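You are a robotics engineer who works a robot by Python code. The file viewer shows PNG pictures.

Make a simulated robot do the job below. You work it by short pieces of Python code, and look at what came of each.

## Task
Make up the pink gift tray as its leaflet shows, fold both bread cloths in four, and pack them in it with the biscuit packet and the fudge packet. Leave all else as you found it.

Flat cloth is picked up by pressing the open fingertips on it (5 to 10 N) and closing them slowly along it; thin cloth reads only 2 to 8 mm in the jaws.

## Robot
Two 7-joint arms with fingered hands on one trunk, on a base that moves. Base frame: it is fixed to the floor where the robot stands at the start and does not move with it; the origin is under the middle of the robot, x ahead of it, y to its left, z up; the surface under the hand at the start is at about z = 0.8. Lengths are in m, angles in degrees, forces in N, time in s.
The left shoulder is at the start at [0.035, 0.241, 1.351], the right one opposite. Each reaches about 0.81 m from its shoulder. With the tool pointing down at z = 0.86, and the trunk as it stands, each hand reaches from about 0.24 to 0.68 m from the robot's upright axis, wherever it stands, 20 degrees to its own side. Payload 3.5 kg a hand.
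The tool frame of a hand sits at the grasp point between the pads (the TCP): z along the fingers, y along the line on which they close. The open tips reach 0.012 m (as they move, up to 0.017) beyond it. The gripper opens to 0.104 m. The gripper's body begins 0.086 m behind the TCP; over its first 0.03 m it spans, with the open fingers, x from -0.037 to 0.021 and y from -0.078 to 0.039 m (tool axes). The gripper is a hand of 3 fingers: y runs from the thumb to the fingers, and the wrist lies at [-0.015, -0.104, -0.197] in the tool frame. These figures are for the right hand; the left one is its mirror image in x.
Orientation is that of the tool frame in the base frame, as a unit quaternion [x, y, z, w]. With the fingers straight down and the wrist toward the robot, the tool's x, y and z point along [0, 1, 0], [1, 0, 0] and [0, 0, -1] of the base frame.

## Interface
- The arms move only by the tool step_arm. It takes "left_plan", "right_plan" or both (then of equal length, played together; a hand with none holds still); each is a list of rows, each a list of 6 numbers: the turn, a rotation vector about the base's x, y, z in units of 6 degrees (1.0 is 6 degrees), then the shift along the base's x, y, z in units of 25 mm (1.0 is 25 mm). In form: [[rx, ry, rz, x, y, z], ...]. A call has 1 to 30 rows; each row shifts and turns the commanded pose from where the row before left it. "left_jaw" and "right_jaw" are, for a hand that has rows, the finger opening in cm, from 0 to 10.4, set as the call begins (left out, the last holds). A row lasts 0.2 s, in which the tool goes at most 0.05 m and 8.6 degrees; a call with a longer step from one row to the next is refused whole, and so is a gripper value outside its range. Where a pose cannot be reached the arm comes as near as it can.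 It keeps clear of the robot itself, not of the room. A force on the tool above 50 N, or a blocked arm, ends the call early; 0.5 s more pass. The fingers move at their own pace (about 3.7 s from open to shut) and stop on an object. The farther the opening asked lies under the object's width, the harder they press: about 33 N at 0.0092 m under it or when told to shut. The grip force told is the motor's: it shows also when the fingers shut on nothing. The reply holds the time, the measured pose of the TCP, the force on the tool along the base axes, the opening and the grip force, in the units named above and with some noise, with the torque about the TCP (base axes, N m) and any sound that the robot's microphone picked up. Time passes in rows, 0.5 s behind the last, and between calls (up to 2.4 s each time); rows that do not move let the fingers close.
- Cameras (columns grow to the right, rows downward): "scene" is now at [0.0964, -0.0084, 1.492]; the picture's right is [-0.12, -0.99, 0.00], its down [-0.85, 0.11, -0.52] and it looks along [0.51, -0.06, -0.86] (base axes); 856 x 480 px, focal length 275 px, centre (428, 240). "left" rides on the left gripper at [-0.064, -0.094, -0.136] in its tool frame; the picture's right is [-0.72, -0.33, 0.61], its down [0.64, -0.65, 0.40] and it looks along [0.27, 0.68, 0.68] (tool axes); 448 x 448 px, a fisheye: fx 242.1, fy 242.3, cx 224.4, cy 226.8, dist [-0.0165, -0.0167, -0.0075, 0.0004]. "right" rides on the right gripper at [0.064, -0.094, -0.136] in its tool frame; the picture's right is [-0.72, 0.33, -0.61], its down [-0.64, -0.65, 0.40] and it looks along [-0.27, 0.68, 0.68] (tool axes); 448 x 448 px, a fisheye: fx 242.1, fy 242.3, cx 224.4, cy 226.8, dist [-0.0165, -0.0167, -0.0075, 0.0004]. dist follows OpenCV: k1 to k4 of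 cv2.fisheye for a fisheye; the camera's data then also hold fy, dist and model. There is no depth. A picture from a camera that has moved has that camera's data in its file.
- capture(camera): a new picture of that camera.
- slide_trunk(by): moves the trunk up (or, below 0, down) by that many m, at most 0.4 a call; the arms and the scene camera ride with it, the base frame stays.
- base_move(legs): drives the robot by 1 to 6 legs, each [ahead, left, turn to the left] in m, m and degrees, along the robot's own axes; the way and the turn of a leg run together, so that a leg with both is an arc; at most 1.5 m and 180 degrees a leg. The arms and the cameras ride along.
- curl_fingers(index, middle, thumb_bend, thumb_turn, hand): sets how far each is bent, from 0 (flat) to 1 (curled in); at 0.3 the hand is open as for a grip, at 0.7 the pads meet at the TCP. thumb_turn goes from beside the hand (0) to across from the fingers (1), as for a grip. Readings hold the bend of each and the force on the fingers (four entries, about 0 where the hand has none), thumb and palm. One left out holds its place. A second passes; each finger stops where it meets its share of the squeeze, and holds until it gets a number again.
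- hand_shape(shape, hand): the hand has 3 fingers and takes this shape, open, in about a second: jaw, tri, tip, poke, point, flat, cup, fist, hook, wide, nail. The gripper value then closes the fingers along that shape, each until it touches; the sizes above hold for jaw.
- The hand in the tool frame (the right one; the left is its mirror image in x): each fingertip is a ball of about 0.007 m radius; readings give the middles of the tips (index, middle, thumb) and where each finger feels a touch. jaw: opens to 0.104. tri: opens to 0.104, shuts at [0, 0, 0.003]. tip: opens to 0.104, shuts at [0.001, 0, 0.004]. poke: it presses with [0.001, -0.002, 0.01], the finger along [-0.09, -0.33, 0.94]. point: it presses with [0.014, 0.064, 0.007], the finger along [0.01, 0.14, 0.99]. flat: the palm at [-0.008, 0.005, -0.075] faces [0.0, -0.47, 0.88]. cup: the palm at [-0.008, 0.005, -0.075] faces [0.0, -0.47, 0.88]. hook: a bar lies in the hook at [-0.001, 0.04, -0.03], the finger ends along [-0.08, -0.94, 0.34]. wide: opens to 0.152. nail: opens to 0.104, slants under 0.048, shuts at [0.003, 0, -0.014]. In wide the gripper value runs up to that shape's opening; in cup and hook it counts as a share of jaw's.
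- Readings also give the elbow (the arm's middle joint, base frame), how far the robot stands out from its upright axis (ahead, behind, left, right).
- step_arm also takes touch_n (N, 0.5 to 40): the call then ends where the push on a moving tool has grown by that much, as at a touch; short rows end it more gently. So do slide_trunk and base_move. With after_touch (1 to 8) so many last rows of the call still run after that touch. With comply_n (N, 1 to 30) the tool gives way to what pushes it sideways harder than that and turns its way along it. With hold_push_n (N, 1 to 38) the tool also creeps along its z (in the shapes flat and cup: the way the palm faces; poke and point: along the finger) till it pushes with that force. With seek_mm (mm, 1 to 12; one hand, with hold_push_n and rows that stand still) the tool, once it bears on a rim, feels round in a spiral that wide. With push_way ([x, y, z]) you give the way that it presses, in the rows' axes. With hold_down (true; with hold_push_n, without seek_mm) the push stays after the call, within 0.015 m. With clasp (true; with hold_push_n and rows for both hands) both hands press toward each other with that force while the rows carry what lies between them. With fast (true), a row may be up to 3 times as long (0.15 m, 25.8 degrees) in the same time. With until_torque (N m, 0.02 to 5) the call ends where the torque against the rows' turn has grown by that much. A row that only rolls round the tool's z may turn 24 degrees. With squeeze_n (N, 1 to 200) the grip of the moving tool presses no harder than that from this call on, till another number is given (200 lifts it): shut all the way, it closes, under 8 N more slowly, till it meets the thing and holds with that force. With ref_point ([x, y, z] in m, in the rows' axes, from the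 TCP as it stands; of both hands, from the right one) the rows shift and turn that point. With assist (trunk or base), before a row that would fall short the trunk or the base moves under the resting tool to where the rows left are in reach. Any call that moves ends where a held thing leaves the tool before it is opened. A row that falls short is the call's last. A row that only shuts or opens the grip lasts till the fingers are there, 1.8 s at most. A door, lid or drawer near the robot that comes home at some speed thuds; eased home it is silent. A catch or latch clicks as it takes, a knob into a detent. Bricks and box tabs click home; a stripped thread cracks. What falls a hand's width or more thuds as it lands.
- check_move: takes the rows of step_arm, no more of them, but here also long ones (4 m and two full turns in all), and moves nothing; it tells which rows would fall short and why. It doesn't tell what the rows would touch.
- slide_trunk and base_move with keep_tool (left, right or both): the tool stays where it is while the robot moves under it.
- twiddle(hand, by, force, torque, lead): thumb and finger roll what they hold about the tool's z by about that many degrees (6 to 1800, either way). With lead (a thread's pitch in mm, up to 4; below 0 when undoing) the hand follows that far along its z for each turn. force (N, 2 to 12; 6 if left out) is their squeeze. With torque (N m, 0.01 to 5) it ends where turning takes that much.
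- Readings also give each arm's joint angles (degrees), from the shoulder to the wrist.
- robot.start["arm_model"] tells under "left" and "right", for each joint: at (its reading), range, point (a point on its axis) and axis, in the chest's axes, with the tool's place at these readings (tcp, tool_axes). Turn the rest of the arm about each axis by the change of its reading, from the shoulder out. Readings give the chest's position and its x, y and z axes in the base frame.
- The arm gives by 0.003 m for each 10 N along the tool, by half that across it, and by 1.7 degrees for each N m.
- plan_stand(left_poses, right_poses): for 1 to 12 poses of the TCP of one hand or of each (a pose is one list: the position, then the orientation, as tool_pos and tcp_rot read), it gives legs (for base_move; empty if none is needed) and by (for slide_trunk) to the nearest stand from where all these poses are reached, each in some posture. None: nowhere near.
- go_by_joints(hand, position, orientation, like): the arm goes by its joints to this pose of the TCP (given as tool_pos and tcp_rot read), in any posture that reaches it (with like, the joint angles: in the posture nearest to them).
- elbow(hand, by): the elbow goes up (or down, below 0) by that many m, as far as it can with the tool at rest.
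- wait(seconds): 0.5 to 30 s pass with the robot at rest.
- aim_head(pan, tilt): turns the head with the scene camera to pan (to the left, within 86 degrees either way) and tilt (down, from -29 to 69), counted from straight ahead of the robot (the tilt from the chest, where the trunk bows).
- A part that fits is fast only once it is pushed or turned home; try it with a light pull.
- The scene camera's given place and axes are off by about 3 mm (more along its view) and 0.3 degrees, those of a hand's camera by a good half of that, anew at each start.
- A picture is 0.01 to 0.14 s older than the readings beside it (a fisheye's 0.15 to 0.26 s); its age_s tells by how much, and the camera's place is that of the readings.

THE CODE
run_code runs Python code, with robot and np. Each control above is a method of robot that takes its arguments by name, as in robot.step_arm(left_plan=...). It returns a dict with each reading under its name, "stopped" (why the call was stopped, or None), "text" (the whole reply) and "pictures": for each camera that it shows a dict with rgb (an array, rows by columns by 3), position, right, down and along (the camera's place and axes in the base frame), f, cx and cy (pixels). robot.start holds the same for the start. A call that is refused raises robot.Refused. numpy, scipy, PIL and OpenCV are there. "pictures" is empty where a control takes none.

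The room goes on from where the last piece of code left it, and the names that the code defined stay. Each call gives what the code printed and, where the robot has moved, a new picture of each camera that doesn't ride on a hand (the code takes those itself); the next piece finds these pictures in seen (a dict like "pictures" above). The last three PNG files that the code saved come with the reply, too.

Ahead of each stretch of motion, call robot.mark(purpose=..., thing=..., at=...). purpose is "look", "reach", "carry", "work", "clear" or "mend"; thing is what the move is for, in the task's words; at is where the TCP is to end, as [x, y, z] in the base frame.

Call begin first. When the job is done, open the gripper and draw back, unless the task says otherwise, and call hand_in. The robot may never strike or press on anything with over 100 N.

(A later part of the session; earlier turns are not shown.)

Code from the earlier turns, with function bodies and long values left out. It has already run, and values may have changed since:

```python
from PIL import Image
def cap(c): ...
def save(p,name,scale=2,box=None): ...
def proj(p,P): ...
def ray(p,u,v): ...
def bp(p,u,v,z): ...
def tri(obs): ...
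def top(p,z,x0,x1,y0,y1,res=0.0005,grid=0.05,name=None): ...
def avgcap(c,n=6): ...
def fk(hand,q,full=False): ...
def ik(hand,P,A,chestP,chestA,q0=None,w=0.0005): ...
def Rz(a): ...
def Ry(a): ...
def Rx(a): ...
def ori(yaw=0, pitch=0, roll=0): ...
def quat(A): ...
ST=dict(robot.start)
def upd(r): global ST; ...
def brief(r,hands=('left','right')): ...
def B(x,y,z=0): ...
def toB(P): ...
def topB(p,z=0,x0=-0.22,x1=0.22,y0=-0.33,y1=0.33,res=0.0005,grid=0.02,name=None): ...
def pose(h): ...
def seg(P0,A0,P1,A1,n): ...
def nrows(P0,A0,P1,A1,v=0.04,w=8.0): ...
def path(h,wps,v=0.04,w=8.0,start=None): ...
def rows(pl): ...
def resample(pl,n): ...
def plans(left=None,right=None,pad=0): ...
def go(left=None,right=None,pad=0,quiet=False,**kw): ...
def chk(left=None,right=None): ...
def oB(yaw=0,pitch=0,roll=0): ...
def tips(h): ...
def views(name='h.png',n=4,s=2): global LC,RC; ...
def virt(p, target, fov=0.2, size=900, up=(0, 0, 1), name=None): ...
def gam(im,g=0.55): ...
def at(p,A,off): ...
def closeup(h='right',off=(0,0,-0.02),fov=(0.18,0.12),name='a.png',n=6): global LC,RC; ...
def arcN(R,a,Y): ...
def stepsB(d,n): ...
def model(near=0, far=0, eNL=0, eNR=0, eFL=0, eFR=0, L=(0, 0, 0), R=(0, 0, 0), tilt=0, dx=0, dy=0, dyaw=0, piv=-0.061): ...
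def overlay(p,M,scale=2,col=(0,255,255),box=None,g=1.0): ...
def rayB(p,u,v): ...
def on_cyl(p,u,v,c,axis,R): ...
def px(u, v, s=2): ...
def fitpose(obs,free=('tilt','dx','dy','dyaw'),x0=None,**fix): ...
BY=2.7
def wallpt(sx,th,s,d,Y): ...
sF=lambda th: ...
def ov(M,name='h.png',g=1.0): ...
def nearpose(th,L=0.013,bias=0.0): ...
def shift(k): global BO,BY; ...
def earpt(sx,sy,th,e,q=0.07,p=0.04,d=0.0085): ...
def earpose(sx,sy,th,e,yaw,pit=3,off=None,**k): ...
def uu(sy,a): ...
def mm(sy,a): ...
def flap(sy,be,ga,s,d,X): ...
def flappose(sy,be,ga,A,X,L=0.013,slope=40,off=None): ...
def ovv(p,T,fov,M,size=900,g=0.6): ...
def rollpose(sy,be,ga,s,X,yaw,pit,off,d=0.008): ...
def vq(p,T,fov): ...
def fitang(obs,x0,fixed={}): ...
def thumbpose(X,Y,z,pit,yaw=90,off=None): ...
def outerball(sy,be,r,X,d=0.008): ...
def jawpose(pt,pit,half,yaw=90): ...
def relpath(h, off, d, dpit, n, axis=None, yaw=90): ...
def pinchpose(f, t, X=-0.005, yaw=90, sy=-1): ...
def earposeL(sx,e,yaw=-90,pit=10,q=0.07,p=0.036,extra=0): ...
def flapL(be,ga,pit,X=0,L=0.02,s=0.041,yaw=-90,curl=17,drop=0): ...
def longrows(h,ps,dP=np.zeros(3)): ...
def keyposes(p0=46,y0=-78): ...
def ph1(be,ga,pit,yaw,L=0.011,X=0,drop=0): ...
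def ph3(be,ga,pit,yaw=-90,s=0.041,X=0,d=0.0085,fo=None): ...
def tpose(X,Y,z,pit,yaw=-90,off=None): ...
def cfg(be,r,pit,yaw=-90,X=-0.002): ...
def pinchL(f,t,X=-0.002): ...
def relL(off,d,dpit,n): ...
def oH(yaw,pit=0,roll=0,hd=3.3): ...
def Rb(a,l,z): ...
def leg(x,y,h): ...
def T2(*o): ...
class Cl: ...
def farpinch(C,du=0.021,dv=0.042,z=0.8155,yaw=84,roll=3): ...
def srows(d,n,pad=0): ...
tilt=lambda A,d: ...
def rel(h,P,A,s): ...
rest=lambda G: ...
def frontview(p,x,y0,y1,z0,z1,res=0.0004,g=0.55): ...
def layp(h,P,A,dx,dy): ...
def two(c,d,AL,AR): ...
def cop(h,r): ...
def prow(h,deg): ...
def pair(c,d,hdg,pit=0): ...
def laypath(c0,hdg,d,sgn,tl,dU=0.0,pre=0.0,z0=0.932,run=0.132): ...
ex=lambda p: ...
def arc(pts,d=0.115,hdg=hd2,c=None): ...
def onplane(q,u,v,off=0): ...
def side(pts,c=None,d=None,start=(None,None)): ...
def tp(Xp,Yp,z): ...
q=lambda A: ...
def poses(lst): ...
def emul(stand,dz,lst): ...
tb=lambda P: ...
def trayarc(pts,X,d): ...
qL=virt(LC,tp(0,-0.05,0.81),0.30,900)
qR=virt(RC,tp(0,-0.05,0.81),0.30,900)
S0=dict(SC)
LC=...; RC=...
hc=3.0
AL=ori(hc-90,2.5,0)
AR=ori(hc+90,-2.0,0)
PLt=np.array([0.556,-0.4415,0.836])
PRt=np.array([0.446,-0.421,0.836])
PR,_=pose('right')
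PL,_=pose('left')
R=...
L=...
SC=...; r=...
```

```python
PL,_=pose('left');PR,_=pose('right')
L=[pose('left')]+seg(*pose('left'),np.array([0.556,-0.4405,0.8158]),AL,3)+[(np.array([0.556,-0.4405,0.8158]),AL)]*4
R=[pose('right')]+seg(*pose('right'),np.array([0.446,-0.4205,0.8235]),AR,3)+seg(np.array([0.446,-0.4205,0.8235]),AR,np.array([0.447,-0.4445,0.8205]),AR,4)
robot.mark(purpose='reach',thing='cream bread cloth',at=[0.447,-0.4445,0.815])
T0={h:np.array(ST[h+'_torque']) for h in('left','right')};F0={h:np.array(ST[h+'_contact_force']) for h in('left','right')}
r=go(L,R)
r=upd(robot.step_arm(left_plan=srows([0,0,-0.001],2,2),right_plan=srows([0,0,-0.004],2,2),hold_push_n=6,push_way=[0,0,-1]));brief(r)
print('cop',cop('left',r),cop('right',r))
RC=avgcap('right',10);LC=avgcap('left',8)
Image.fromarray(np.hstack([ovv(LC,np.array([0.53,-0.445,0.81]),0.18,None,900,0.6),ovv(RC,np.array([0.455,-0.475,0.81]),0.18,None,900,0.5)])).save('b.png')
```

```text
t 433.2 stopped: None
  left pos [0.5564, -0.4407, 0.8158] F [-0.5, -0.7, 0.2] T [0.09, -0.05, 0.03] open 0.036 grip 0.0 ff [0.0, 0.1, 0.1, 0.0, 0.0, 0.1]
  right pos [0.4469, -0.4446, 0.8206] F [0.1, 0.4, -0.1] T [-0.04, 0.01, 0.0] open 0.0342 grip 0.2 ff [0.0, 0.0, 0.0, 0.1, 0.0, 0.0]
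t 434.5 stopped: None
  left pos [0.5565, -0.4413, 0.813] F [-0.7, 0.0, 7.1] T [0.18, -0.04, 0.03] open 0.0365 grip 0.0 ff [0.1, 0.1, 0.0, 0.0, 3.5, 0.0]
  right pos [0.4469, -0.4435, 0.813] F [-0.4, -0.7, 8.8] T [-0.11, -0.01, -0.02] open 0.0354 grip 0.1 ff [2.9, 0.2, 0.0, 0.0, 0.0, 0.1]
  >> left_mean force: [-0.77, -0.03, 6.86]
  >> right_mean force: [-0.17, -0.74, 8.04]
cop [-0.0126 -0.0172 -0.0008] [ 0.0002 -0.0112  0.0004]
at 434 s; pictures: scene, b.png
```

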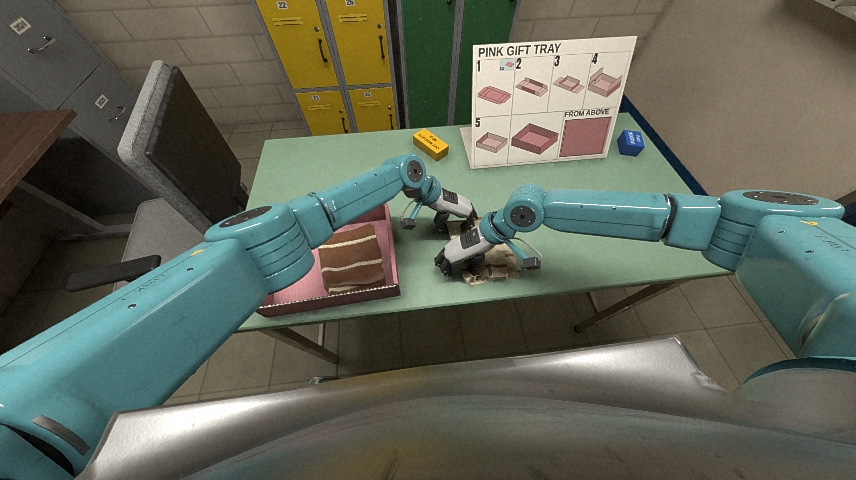

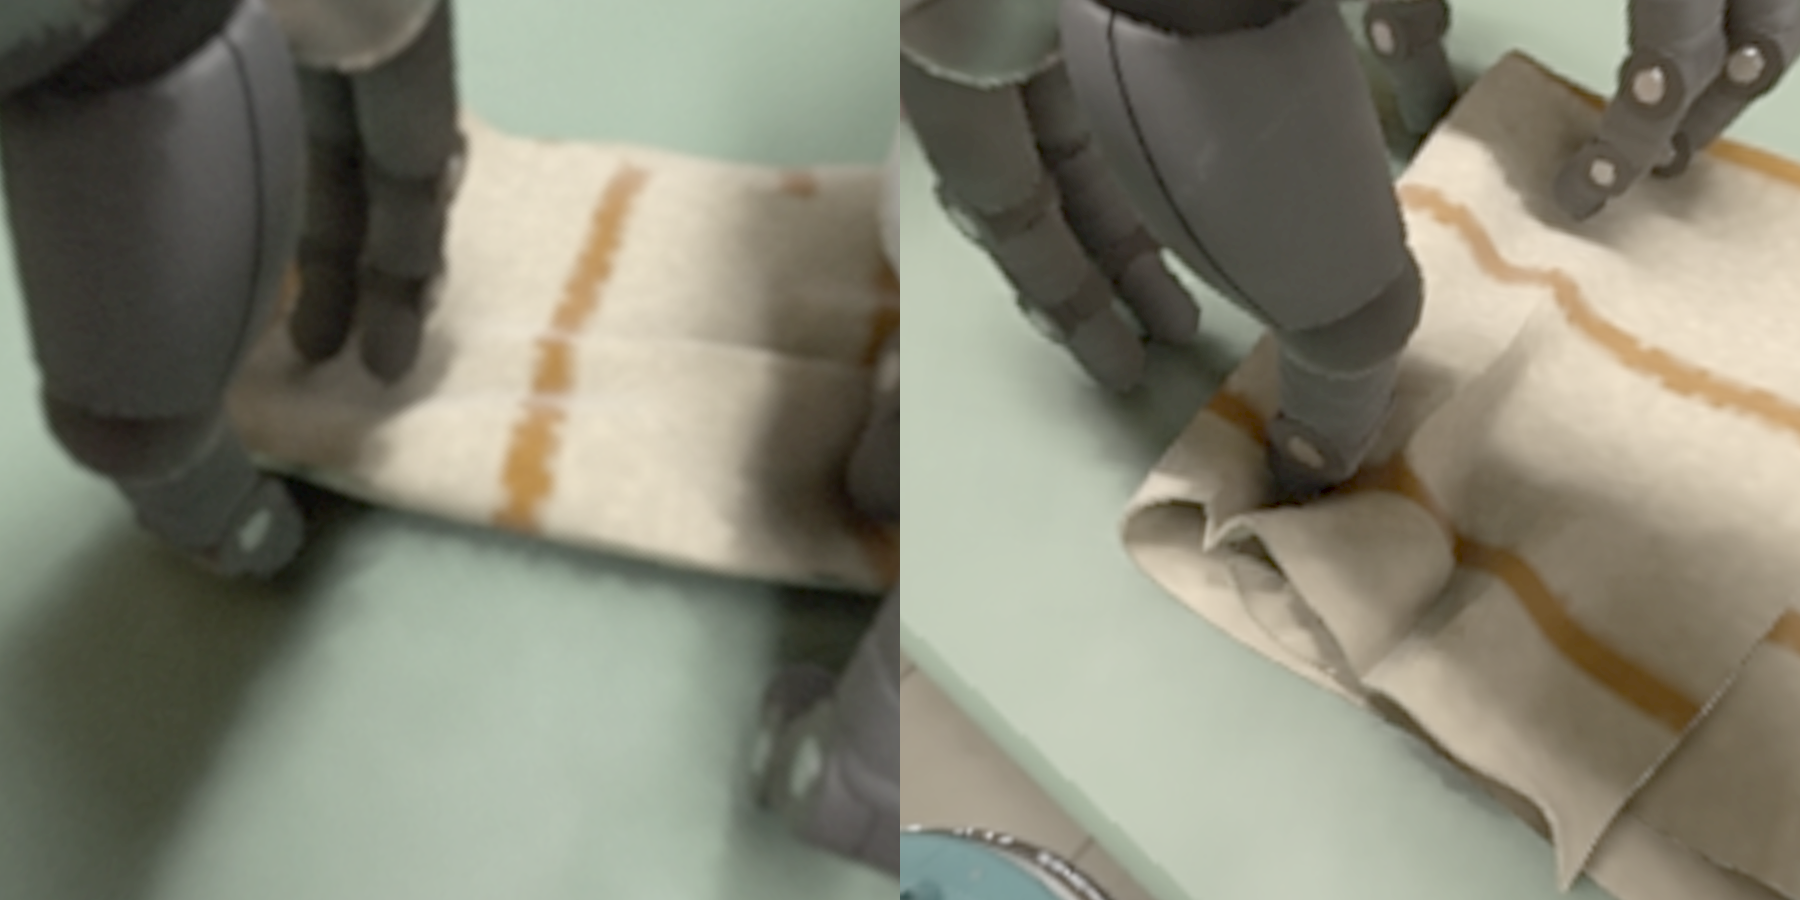

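```python
qR=virt(RC,np.array([0.455,-0.475,0.81]),0.18,900);qL=virt(LC,np.array([0.53,-0.445,0.81]),0.18,900)
print('outer spine at stripe',bp(qR,303,398,0.814).round(4),'outer near end',bp(qR,223,530,0.811).round(4),'inner fold',bp(qR,325,562,0.806).round(4),'far end',bp(qR,615,50,0.814).round(4))
print('top corner',bp(qR,665,888,0.808).round(4))
for h in('left','right'):
    P,A=pose(h);print(h,(P+np.array(ST[h+'_fingertips'])@A.T).round(4).tolist())
Image.fromarray(ovv(RC,np.array([0.43,-0.465,0.81]),0.09,None,900,0.5)).save('a.png')
SC=avgcap('scene',16);Image.fromarray(ovv(SC,np.array([0.43,-0.49,0.81]),0.18,None,900,0.6)).save('b.png')
```

```text
outer spine at stripe [ 0.4425 -0.4462  0.814 ] outer near end [ 0.4129 -0.4557  0.811 ] inner fold [ 0.4223 -0.4725  0.806 ] far end [ 0.5833 -0.422   0.814 ]
top corner [ 0.4189 -0.5513  0.808 ]
left [[0.5511, -0.4657, 0.8098], [0.5679, -0.4662, 0.8106], [0.556, -0.4158, 0.8088]]
right [[0.4397, -0.4197, 0.8079], [0.4574, -0.4184, 0.8084], [0.4481, -0.4698, 0.8102]]
at 434 s; pictures: a.png, b.png
```

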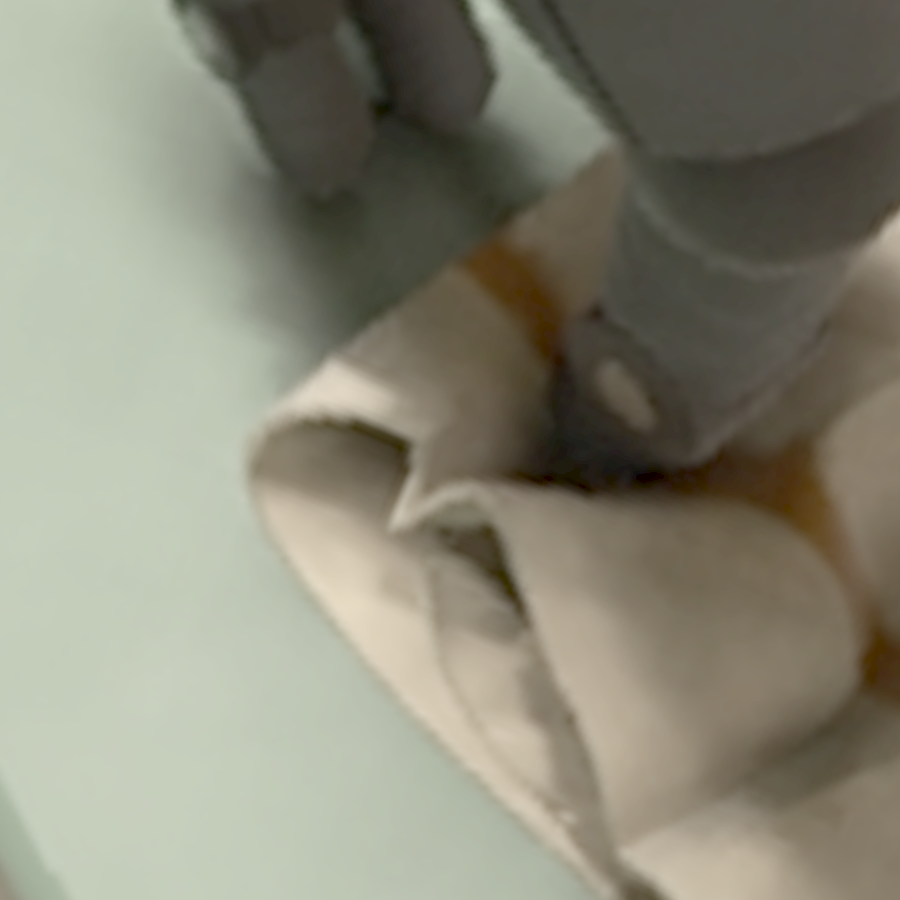

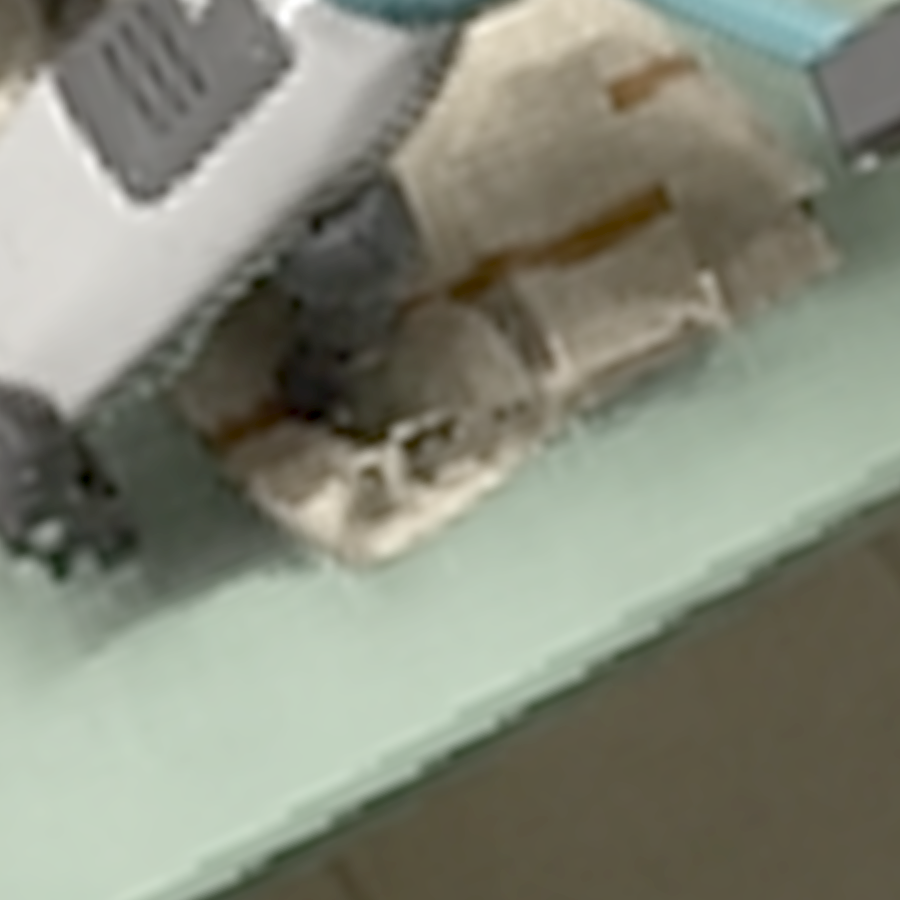

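```python
AR=ori(hc+94,-2.0,0)
R=path('right',[((0.447,-0.444,0.833),None,0.012),((0.451,-0.4615,0.833),AR,0.012),((0.451,-0.4615,0.8175),AR,0.008)])
robot.mark(purpose='mend',thing='cream bread cloth',at=[0.451,-0.4615,0.813])
r=go(right=R)
T0['right']=np.array(r['right_torque']);F0['right']=np.array(r['right_contact_force'])
r=upd(robot.step_arm(left_plan=[prow('left',-0.5)]+srows([0,0,0],3),right_plan=srows([0,0,-0.003],2,2),hold_push_n=7,push_way=[0,0,-1]));brief(r)
print('cop',cop('left',r),cop('right',r))
RC=avgcap('right',10)
Image.fromarray(ovv(RC,np.array([0.455,-0.48,0.81]),0.16,None,900,0.5)).save('b.png')
```

```text
t 436.2 stopped: None
  right pos [0.451, -0.4615, 0.8148] F [0.8, 0.5, 3.0] T [-0.09, -0.02, 0.0] open 0.0354 grip 0.0 ff [0.0, 0.1, 0.0, 0.1, 0.0, 0.0]
t 437.5 stopped: None
  left pos [0.5567, -0.4417, 0.8132] F [-0.2, -1.7, 4.2] T [0.06, -0.05, 0.04] open 0.0362 grip 0.0 ff [0.0, 0.0, 0.0, 0.0, 0.6, 0.1]
  right pos [0.4514, -0.462, 0.8142] F [0.1, 1.1, 6.5] T [-0.21, -0.06, -0.01] open 0.0351 grip 0.0 ff [0.1, 0.0, 0.1, 0.0, 0.0, 0.1]
  >> left_mean force: [-0.53, -1.46, 5.05]
  >> right_mean force: [0.07, 0.68, 8.08]
cop [-0.0217 -0.0048 -0.0003] [-0.0093 -0.0375  0.0016]
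at 437 s; pictures: scene, b.png
```

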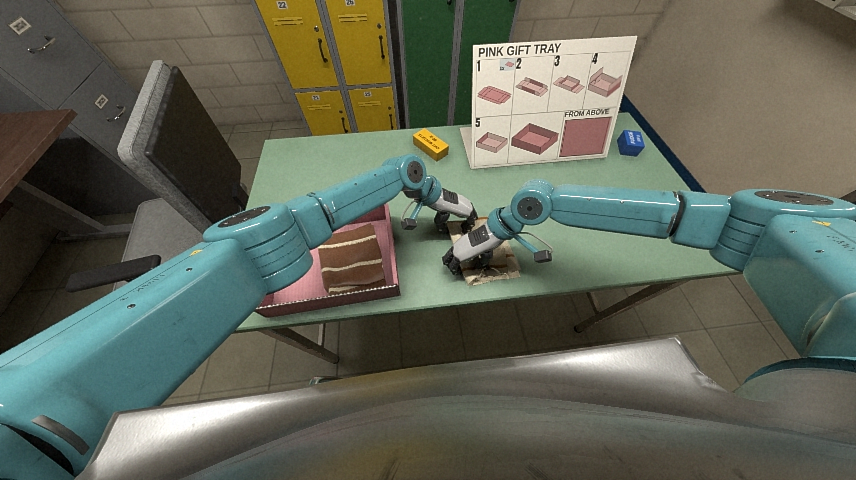

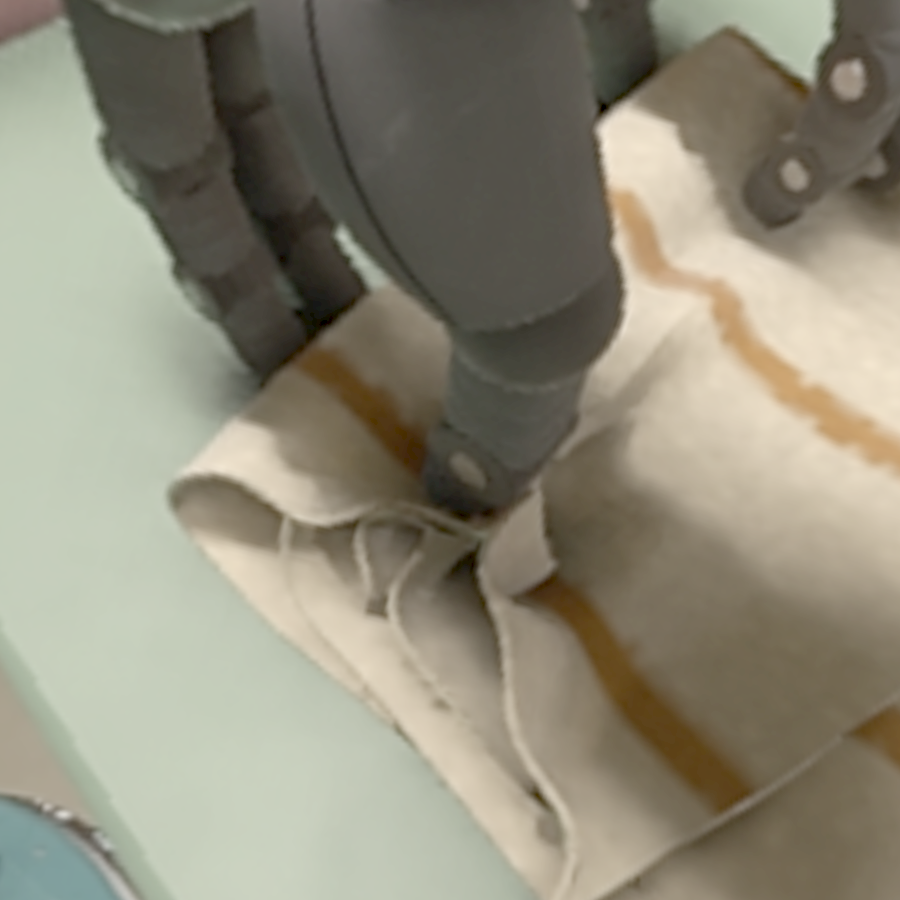

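```python
robot.mark(purpose='reach',thing='cream bread cloth',at=[0.451,-0.4615,0.813])
r=upd(robot.step_arm(left_plan=srows([0,0,0],8),right_plan=srows([0,0,0],8),left_jaw=0,right_jaw=0,squeeze_n=14,hold_push_n=6,push_way=[0,0,-1]));brief(r)
print(r['left_fingertips'],r['right_fingertips'])
RC=avgcap('right',8);LC=avgcap('left',8)
Image.fromarray(np.hstack([ovv(LC,np.array([0.53,-0.445,0.81]),0.18,None,900,0.6),ovv(RC,np.array([0.455,-0.47,0.81]),0.16,None,900,0.5)])).save('a.png')
PL,_=pose('left');PR,_=pose('right');cM=(PL+PR)/2;dM=np.linalg.norm((PL-PR)[:2])-0.002;hM=np.degrees(np.arctan2(*(PL-PR)[1::-1]));print(cM,dM,hM)
w=[(PL+[-0.0005,0,0.014],None,0.007),(PL+[-0.001,-0.004,0.05],ori(hc-88,0,0),0.018)]
L=path('left',w);R=path('right',[(PR+[0.0005,0,0.014],None,0.007),(PR+[0.001,-0.002,0.05],ori(hc+94,0,0),0.018)])
robot.mark(purpose='carry',thing='cream bread cloth',at=tp(-0.055,0.0,0.84).tolist())
r=go(L,R);print(r['left_fingertips'],r['right_fingertips'])
RC=avgcap('right',8);LC=avgcap('left',8)
Image.fromarray(np.hstack([ovv(LC,np.array([0.52,-0.455,0.84]),0.22,None,900,0.6),ovv(RC,np.array([0.46,-0.48,0.84]),0.2,None,900,0.5)])).save('b.png')
```

```text
t 441.2 stopped: None
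  left pos [0.5564, -0.4422, 0.8142] F [-1.4, -0.7, 6.0] T [0.07, -0.07, 0.03] open 0.0038 grip 14.5 ff [0.0, 0.1, 0.1, 0.0, 0.1, 0.1]
  right pos [0.4514, -0.4619, 0.8148] F [1.7, 0.5, 6.0] T [-0.04, 0.0, 0.04] open 0.0 grip 14.2 ff [0.0, 0.0, 0.1, 0.1, 0.0, 0.1]
  >> left_mean force: [-1.36, -0.46, 5.91]
  >> right_mean force: [0.69, 0.42, 5.73]
[[-0.0057, 0.0065, 0.0033], [0.0112, 0.0063, 0.0034], [-0.0018, -0.0095, 0.0032]] [[0.0082, -0.0011, 0.0026], [-0.0098, 0.0015, 0.0036], [-0.0013, -0.0136, 0.0039]]
[ 0.5039  -0.45205  0.8145 ] 0.10483206447504419 10.626244406079865
t 443.1 stopped: None
  left pos [0.5549, -0.4445, 0.8606] F [-1.2, -0.7, -0.5] T [0.04, -0.13, 0.06] open 0.0038 grip 13.9 ff [0.1, 0.0, 0.0, 0.0, 0.2, 0.0]
  right pos [0.4517, -0.4649, 0.862] F [0.5, 0.1, -0.7] T [0.06, 0.05, 0.01] open 0.0 grip 14.5 ff [0.0, 0.0, 0.0, 0.1, 0.0, 0.0]
[[-0.0057, 0.0065, 0.0033], [0.0112, 0.0063, 0.0034], [-0.0008, -0.0086, 0.0016]] [[0.0076, -0.0039, 0.0021], [-0.0113, 0.0016, 0.0034], [-0.0015, -0.0125, 0.0028]]
at 443 s; pictures: scene, a.png, b.png
```

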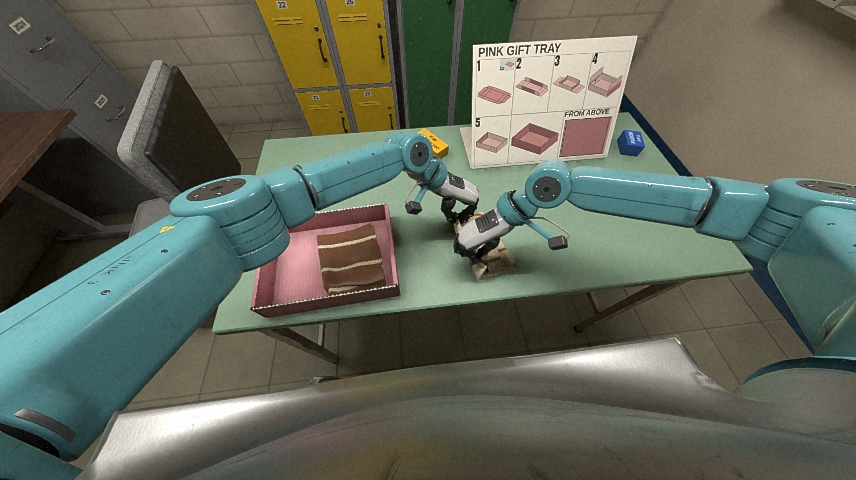

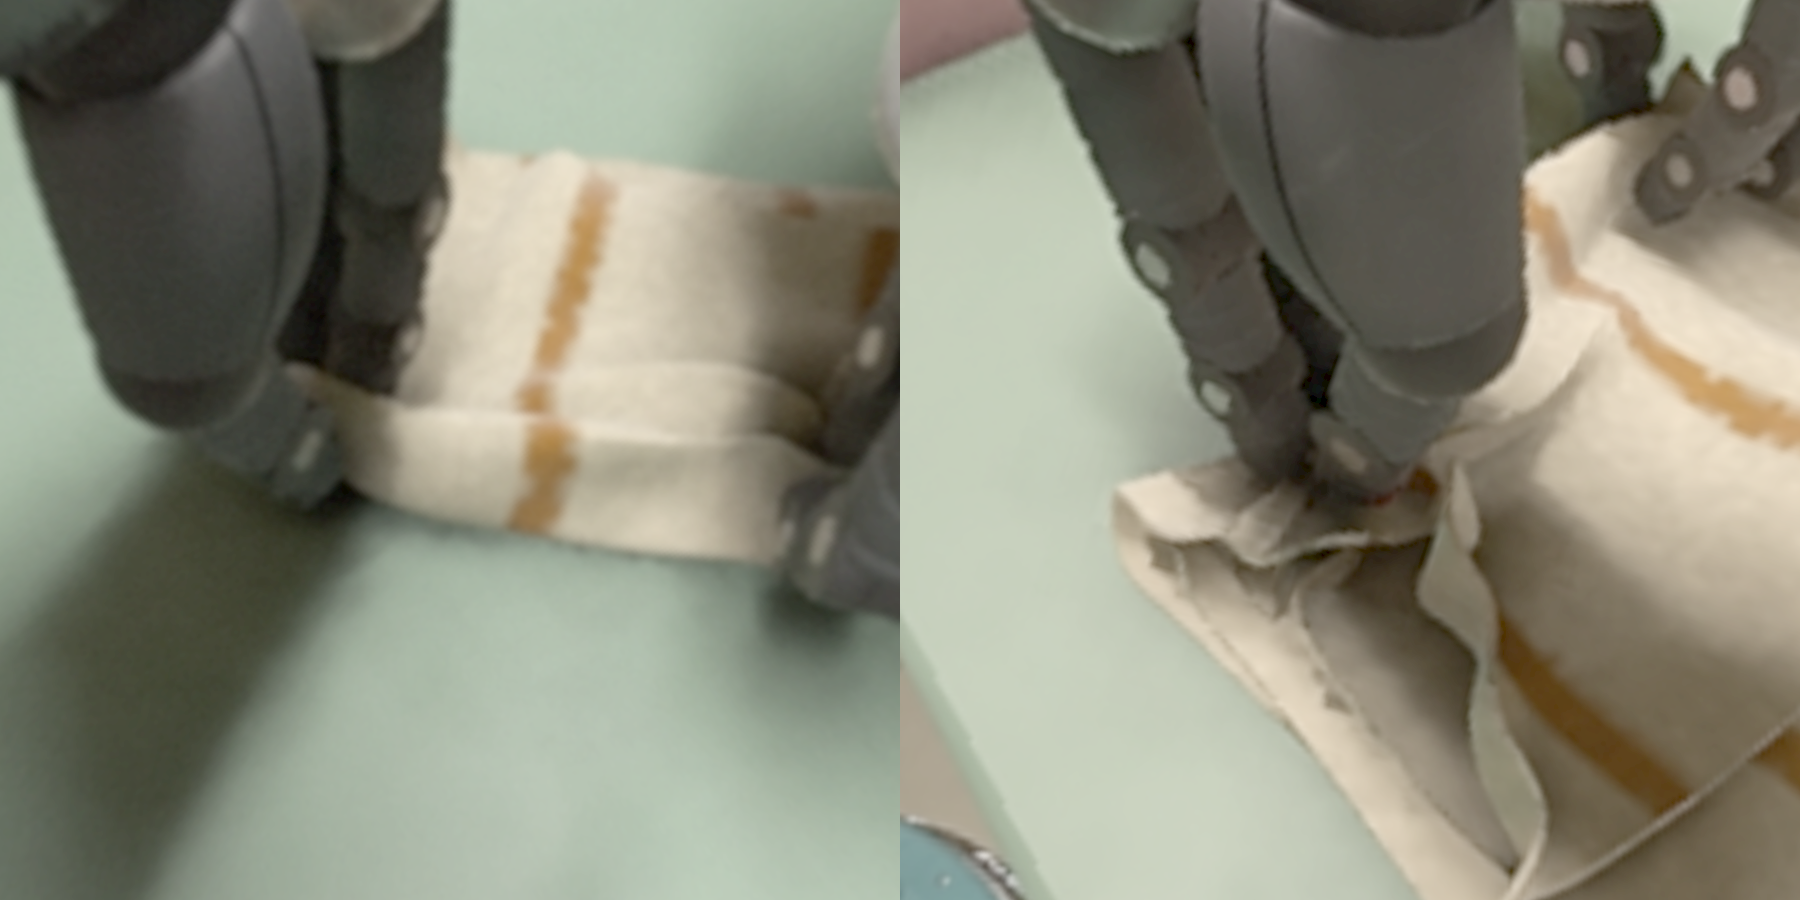

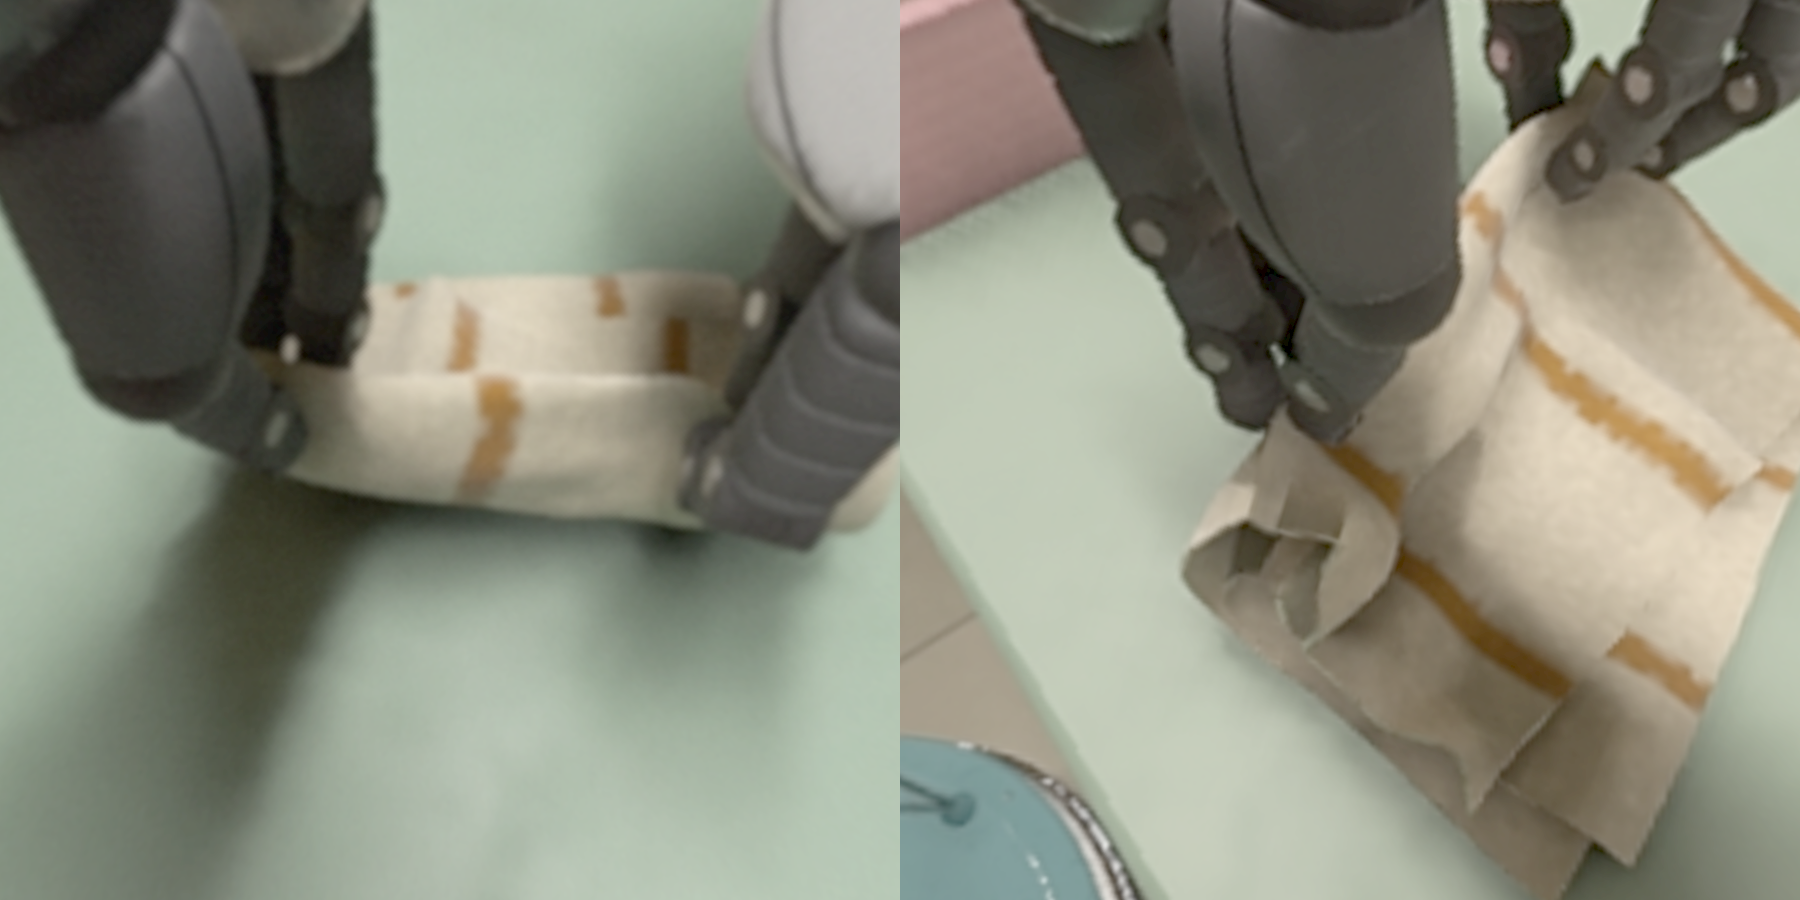

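```python
PL,AL=pose('left');PR,AR=pose('right')
L=path('left',[(PL+[0,0.008,-0.008],None,0.004)]);R=path('right',[(PR+[0,0.014,-0.026],None,0.008)])
robot.mark(purpose='mend',thing='cream bread cloth',at=(PR+[0,0.014,-0.026]).tolist())
r=go(L,R,quiet=True)
R=path('right',[(pose('right')[0]+[0,0.001,0.001],None,0.0004),(pose('right')[0]+[0,0.004,0.012],None,0.003)])
r=go(right=R,right_jaw=4.6)
RC=avgcap('right',10);LC=avgcap('left',8);SC=avgcap('scene',12)
Image.fromarray(np.hstack([ovv(LC,np.array([0.50,-0.45,0.825]),0.22,None,900,0.6),ovv(RC,np.array([0.46,-0.47,0.825]),0.2,None,900,0.5)])).save('b.png')
Image.fromarray(ovv(SC,np.array([0.45,-0.48,0.82]),0.2,None,900,0.6)).save('a.png')
```

```text
t 447.5 stopped: None
  right pos [0.4527, -0.4474, 0.848] F [0.1, -0.2, -0.8] T [0.07, 0.03, -0.02] open 0.0455 grip 0.1 ff [0.0, 0.0, 0.0, 0.0, 0.1, 0.1]
at 447 s; pictures: scene, b.png, a.png
```

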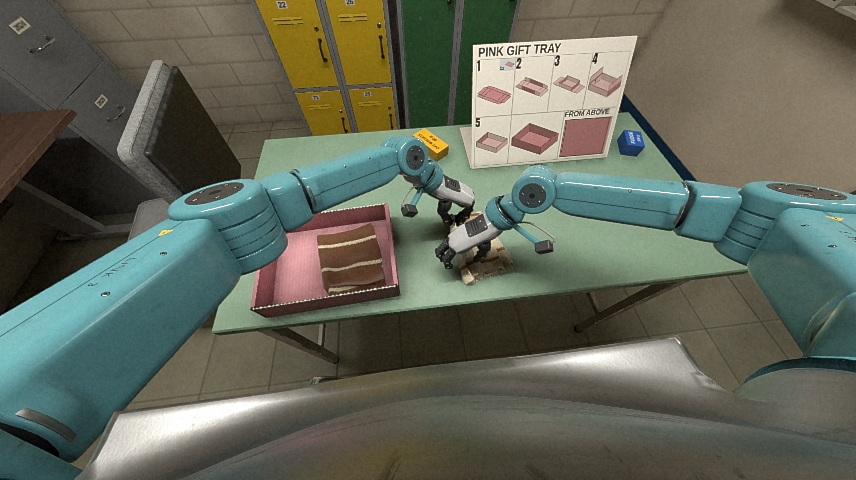

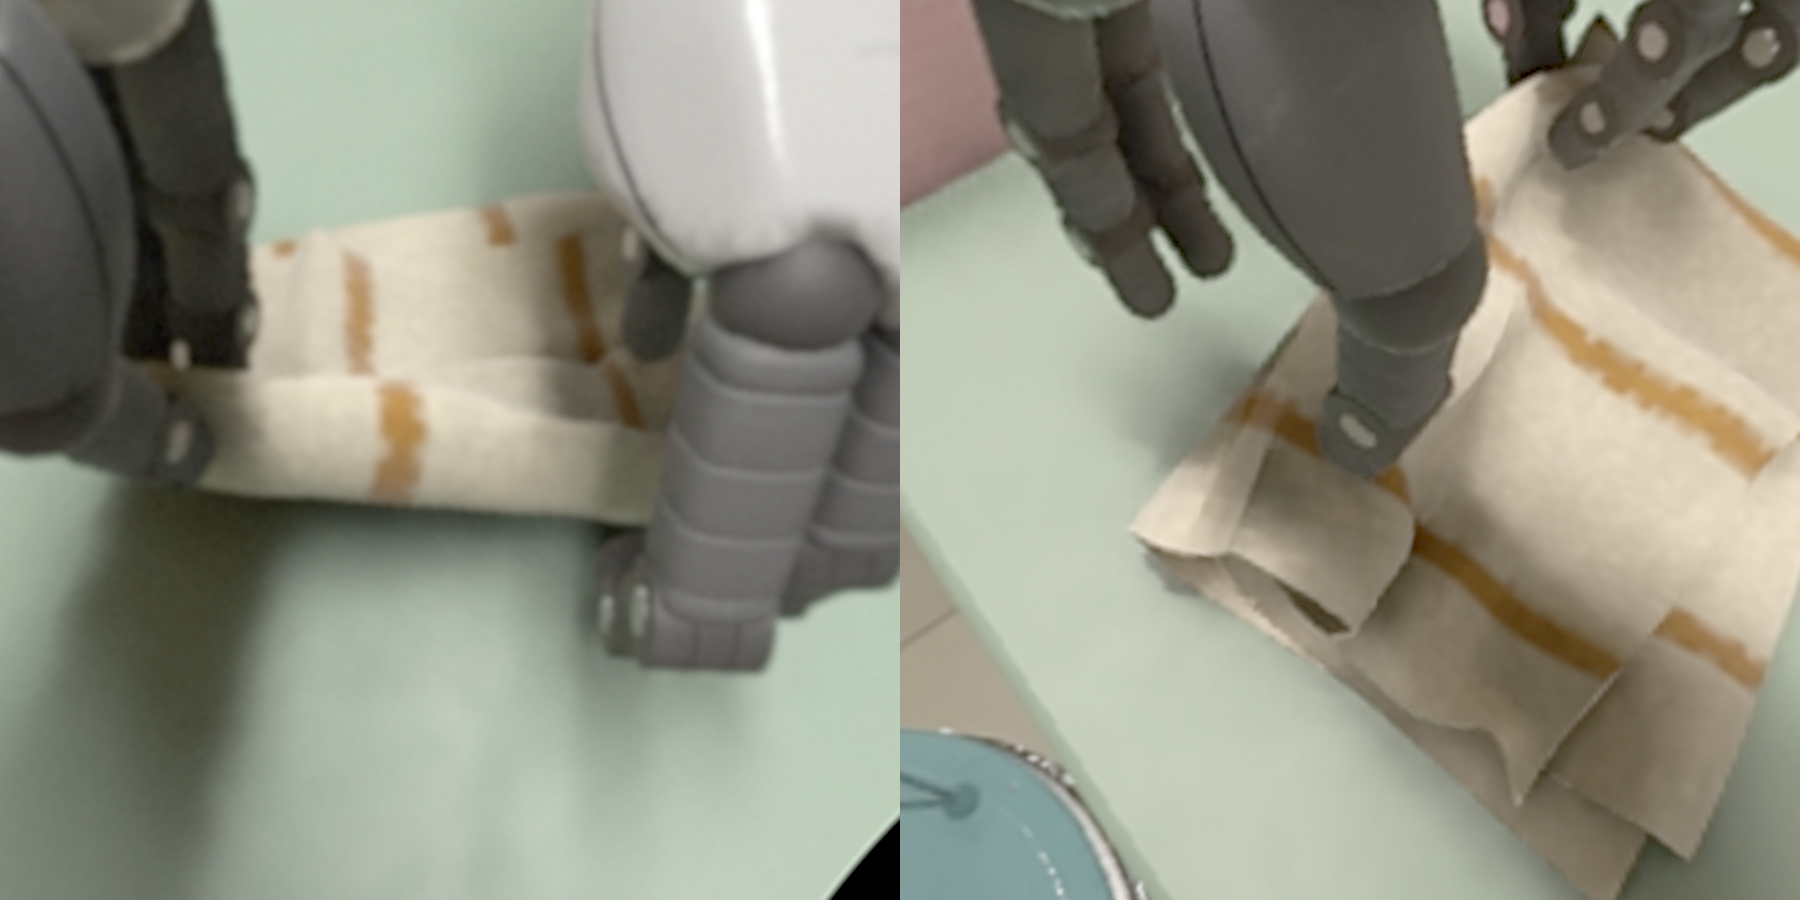

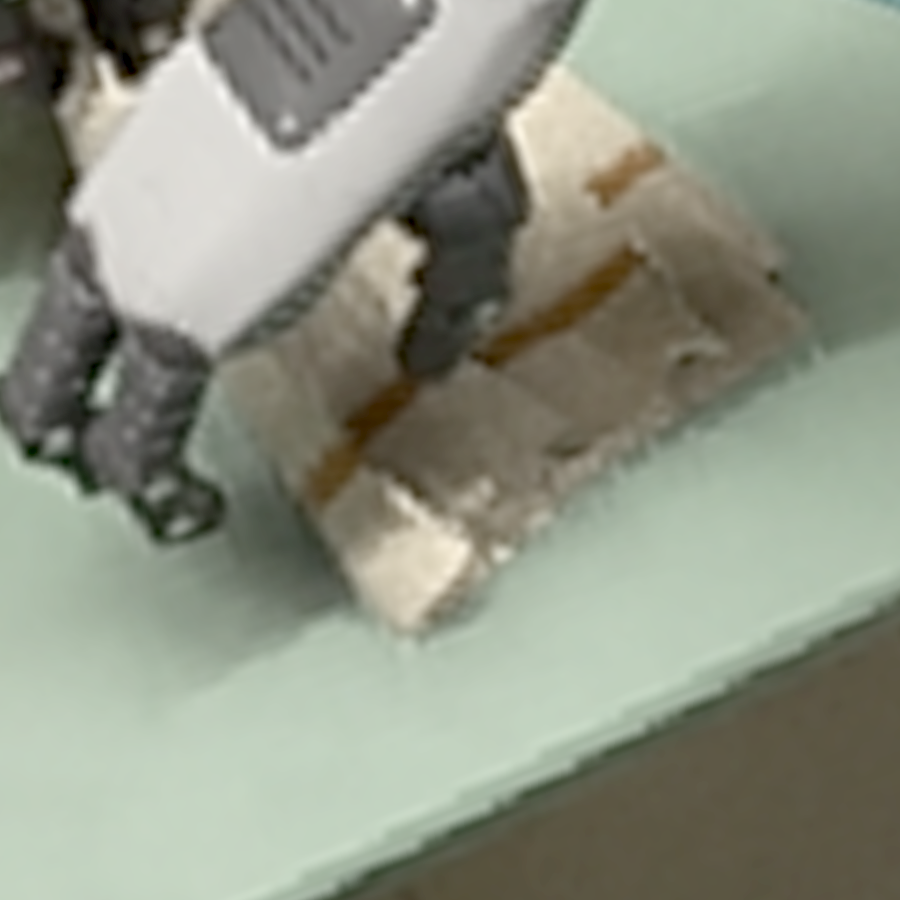

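```python
S0=dict(SC);S0['position']=SC['position']-np.array([0.006,0,0])
qR=virt(RC,np.array([0.46,-0.47,0.825]),0.2,900);qL=virt(LC,np.array([0.50,-0.45,0.825]),0.22,900);qS=virt(SC,np.array([0.45,-0.48,0.82]),0.2,900);qS['position']=qS['position']-np.array([0.006,0,0])
print('spine near tip',T2((qR,233,528),(qS,408,632)).round(4))
print('spine at stripe',T2((qR,335,415),(qS,312,495)).round(4))
print('crease at stripe',T2((qR,370,412),(qS,355,425)).round(4))
print('top stripe end',T2((qR,715,672),(qS,640,257)).round(4),T2((qR,715,672),(qL,570,238)).round(4))
print('2nd stripe end',T2((qR,855,675),(qL,490,210)).round(4))
print('pleat edge at stripe',T2((qR,508,495),(qL,617,365)).round(4))
print('mid stripe on spine',T2((qR,585,185),(qL,400,388)).round(4))
print('corners',bp(qR,618,802,0.812).round(4),bp(qR,788,858,0.806).round(4))
print(pose('left')[0],pose('right')[0])
```

```text
spine near tip [ 0.4112 -0.4536  0.8156]
spine at stripe [ 0.4444 -0.4469  0.8251]
crease at stripe [ 0.4477 -0.4598  0.8401]
top stripe end [ 0.4715 -0.5401  0.8209] [ 0.4751 -0.5395  0.8142]
2nd stripe end [ 0.502  -0.5574  0.8064]
pleat edge at stripe [ 0.4619 -0.4851  0.8229]
mid stripe on spine [ 0.5121 -0.4469  0.855 ]
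corners [ 0.4431 -0.546   0.812 ] [ 0.4638 -0.5727  0.806 ]
[ 0.5549 -0.4369  0.8526] [ 0.4527 -0.4474  0.848 ]
at 447 s; pictures: none, as the robot has not moved
```

```python
AR=ori(98,-3.2,0)
R=path('right',[((0.452,-0.4615,0.844),AR,0.008),((0.452,-0.462,0.8175),AR,0.009)])
robot.mark(purpose='mend',thing='cream bread cloth',at=[0.452,-0.462,0.813])
r=go(right=R,right_jaw=3.9,quiet=True)
r=upd(robot.step_arm(right_plan=srows([0,0,-0.003],2,1),hold_push_n=5,push_way=[0,0,-1]));brief(r,['right'])
RC=avgcap('right',8);a=ovv(RC,np.array([0.455,-0.475,0.815]),0.16,None,900,0.5)
Image.fromarray(a).save('a.png')
```

```text
t 449.6 stopped: None
  right pos [0.452, -0.4617, 0.8143] F [-0.2, -0.5, 6.6] T [-0.16, -0.02, -0.01] open 0.0383 grip 0.1 ff [0.1, 0.0, 0.0, 0.0, 0.0, 0.0]
at 450 s; pictures: scene, a.png
```

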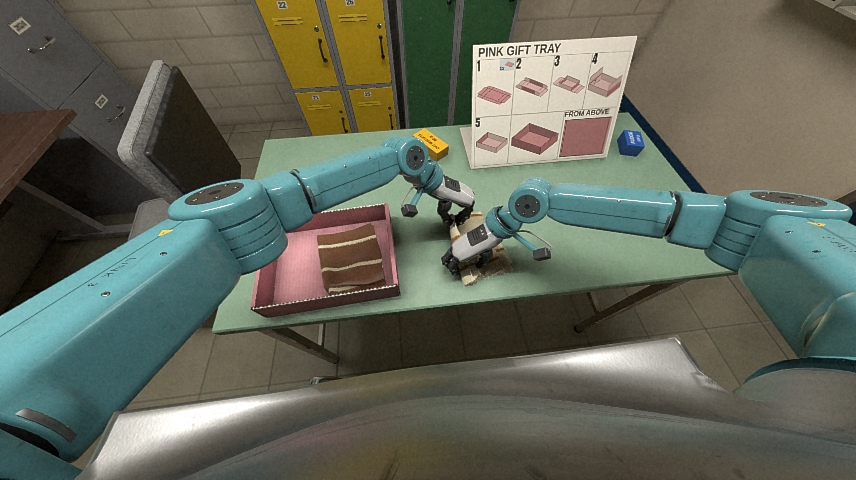

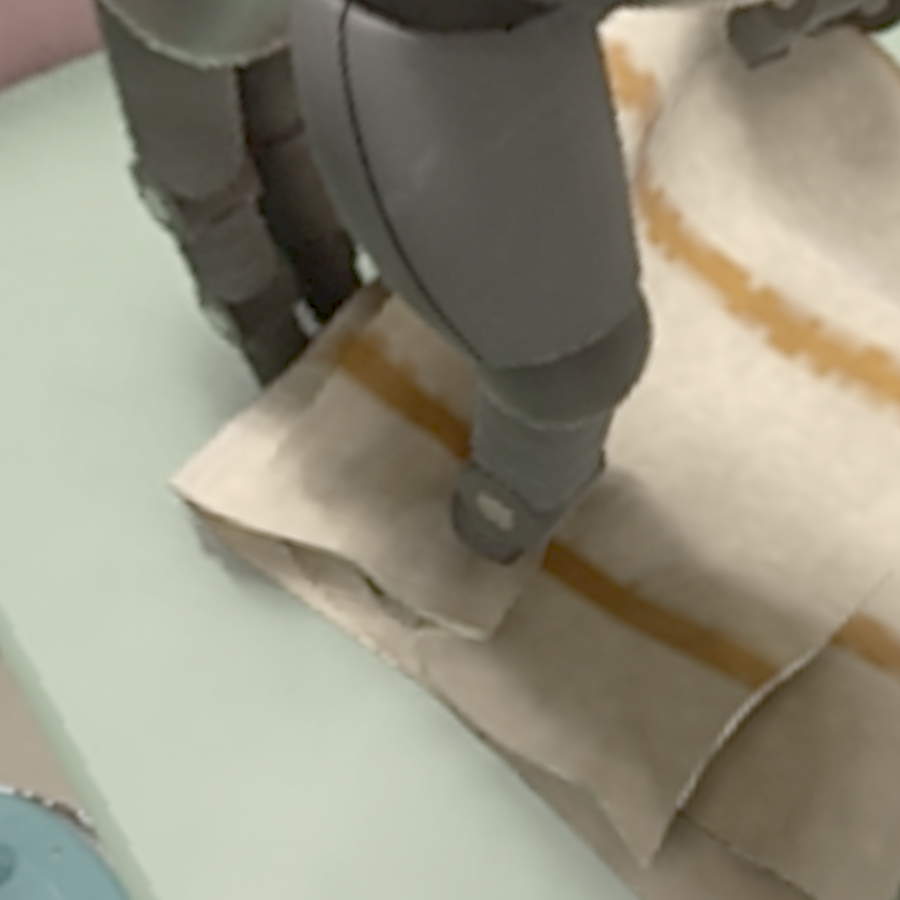

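```python
rowsR=[prow('right',-1.5)]*6+[[0]*6]*3
r=upd(robot.step_arm(right_plan=rowsR,right_jaw=0,squeeze_n=14,hold_push_n=5,push_way=[0,0,-1]));brief(r,['right']);print(r['right_fingertips'])
RC=avgcap('right',8);LC=avgcap('left',8)
Image.fromarray(np.hstack([ovv(LC,np.array([0.49,-0.455,0.825]),0.2,None,900,0.6),ovv(RC,np.array([0.455,-0.47,0.82]),0.16,None,900,0.5)])).save('b.png')
```

```text
t 451.8 stopped: None
  right pos [0.4514, -0.4611, 0.8138] F [0.8, -0.3, 5.3] T [-0.01, 0.1, 0.01] open 0.0 grip 13.9 ff [0.0, 0.1, 0.1, 0.1, 0.0, 0.0]
  >> left_mean force: [-1.11, -1.57, 0.09]
  >> right_mean force: [0.77, 0.45, 4.63]
[[0.006, 0.0009, 0.004], [-0.0117, 0.0028, 0.0052], [-0.002, -0.0149, 0.0043]]
at 452 s; pictures: scene, b.png
```

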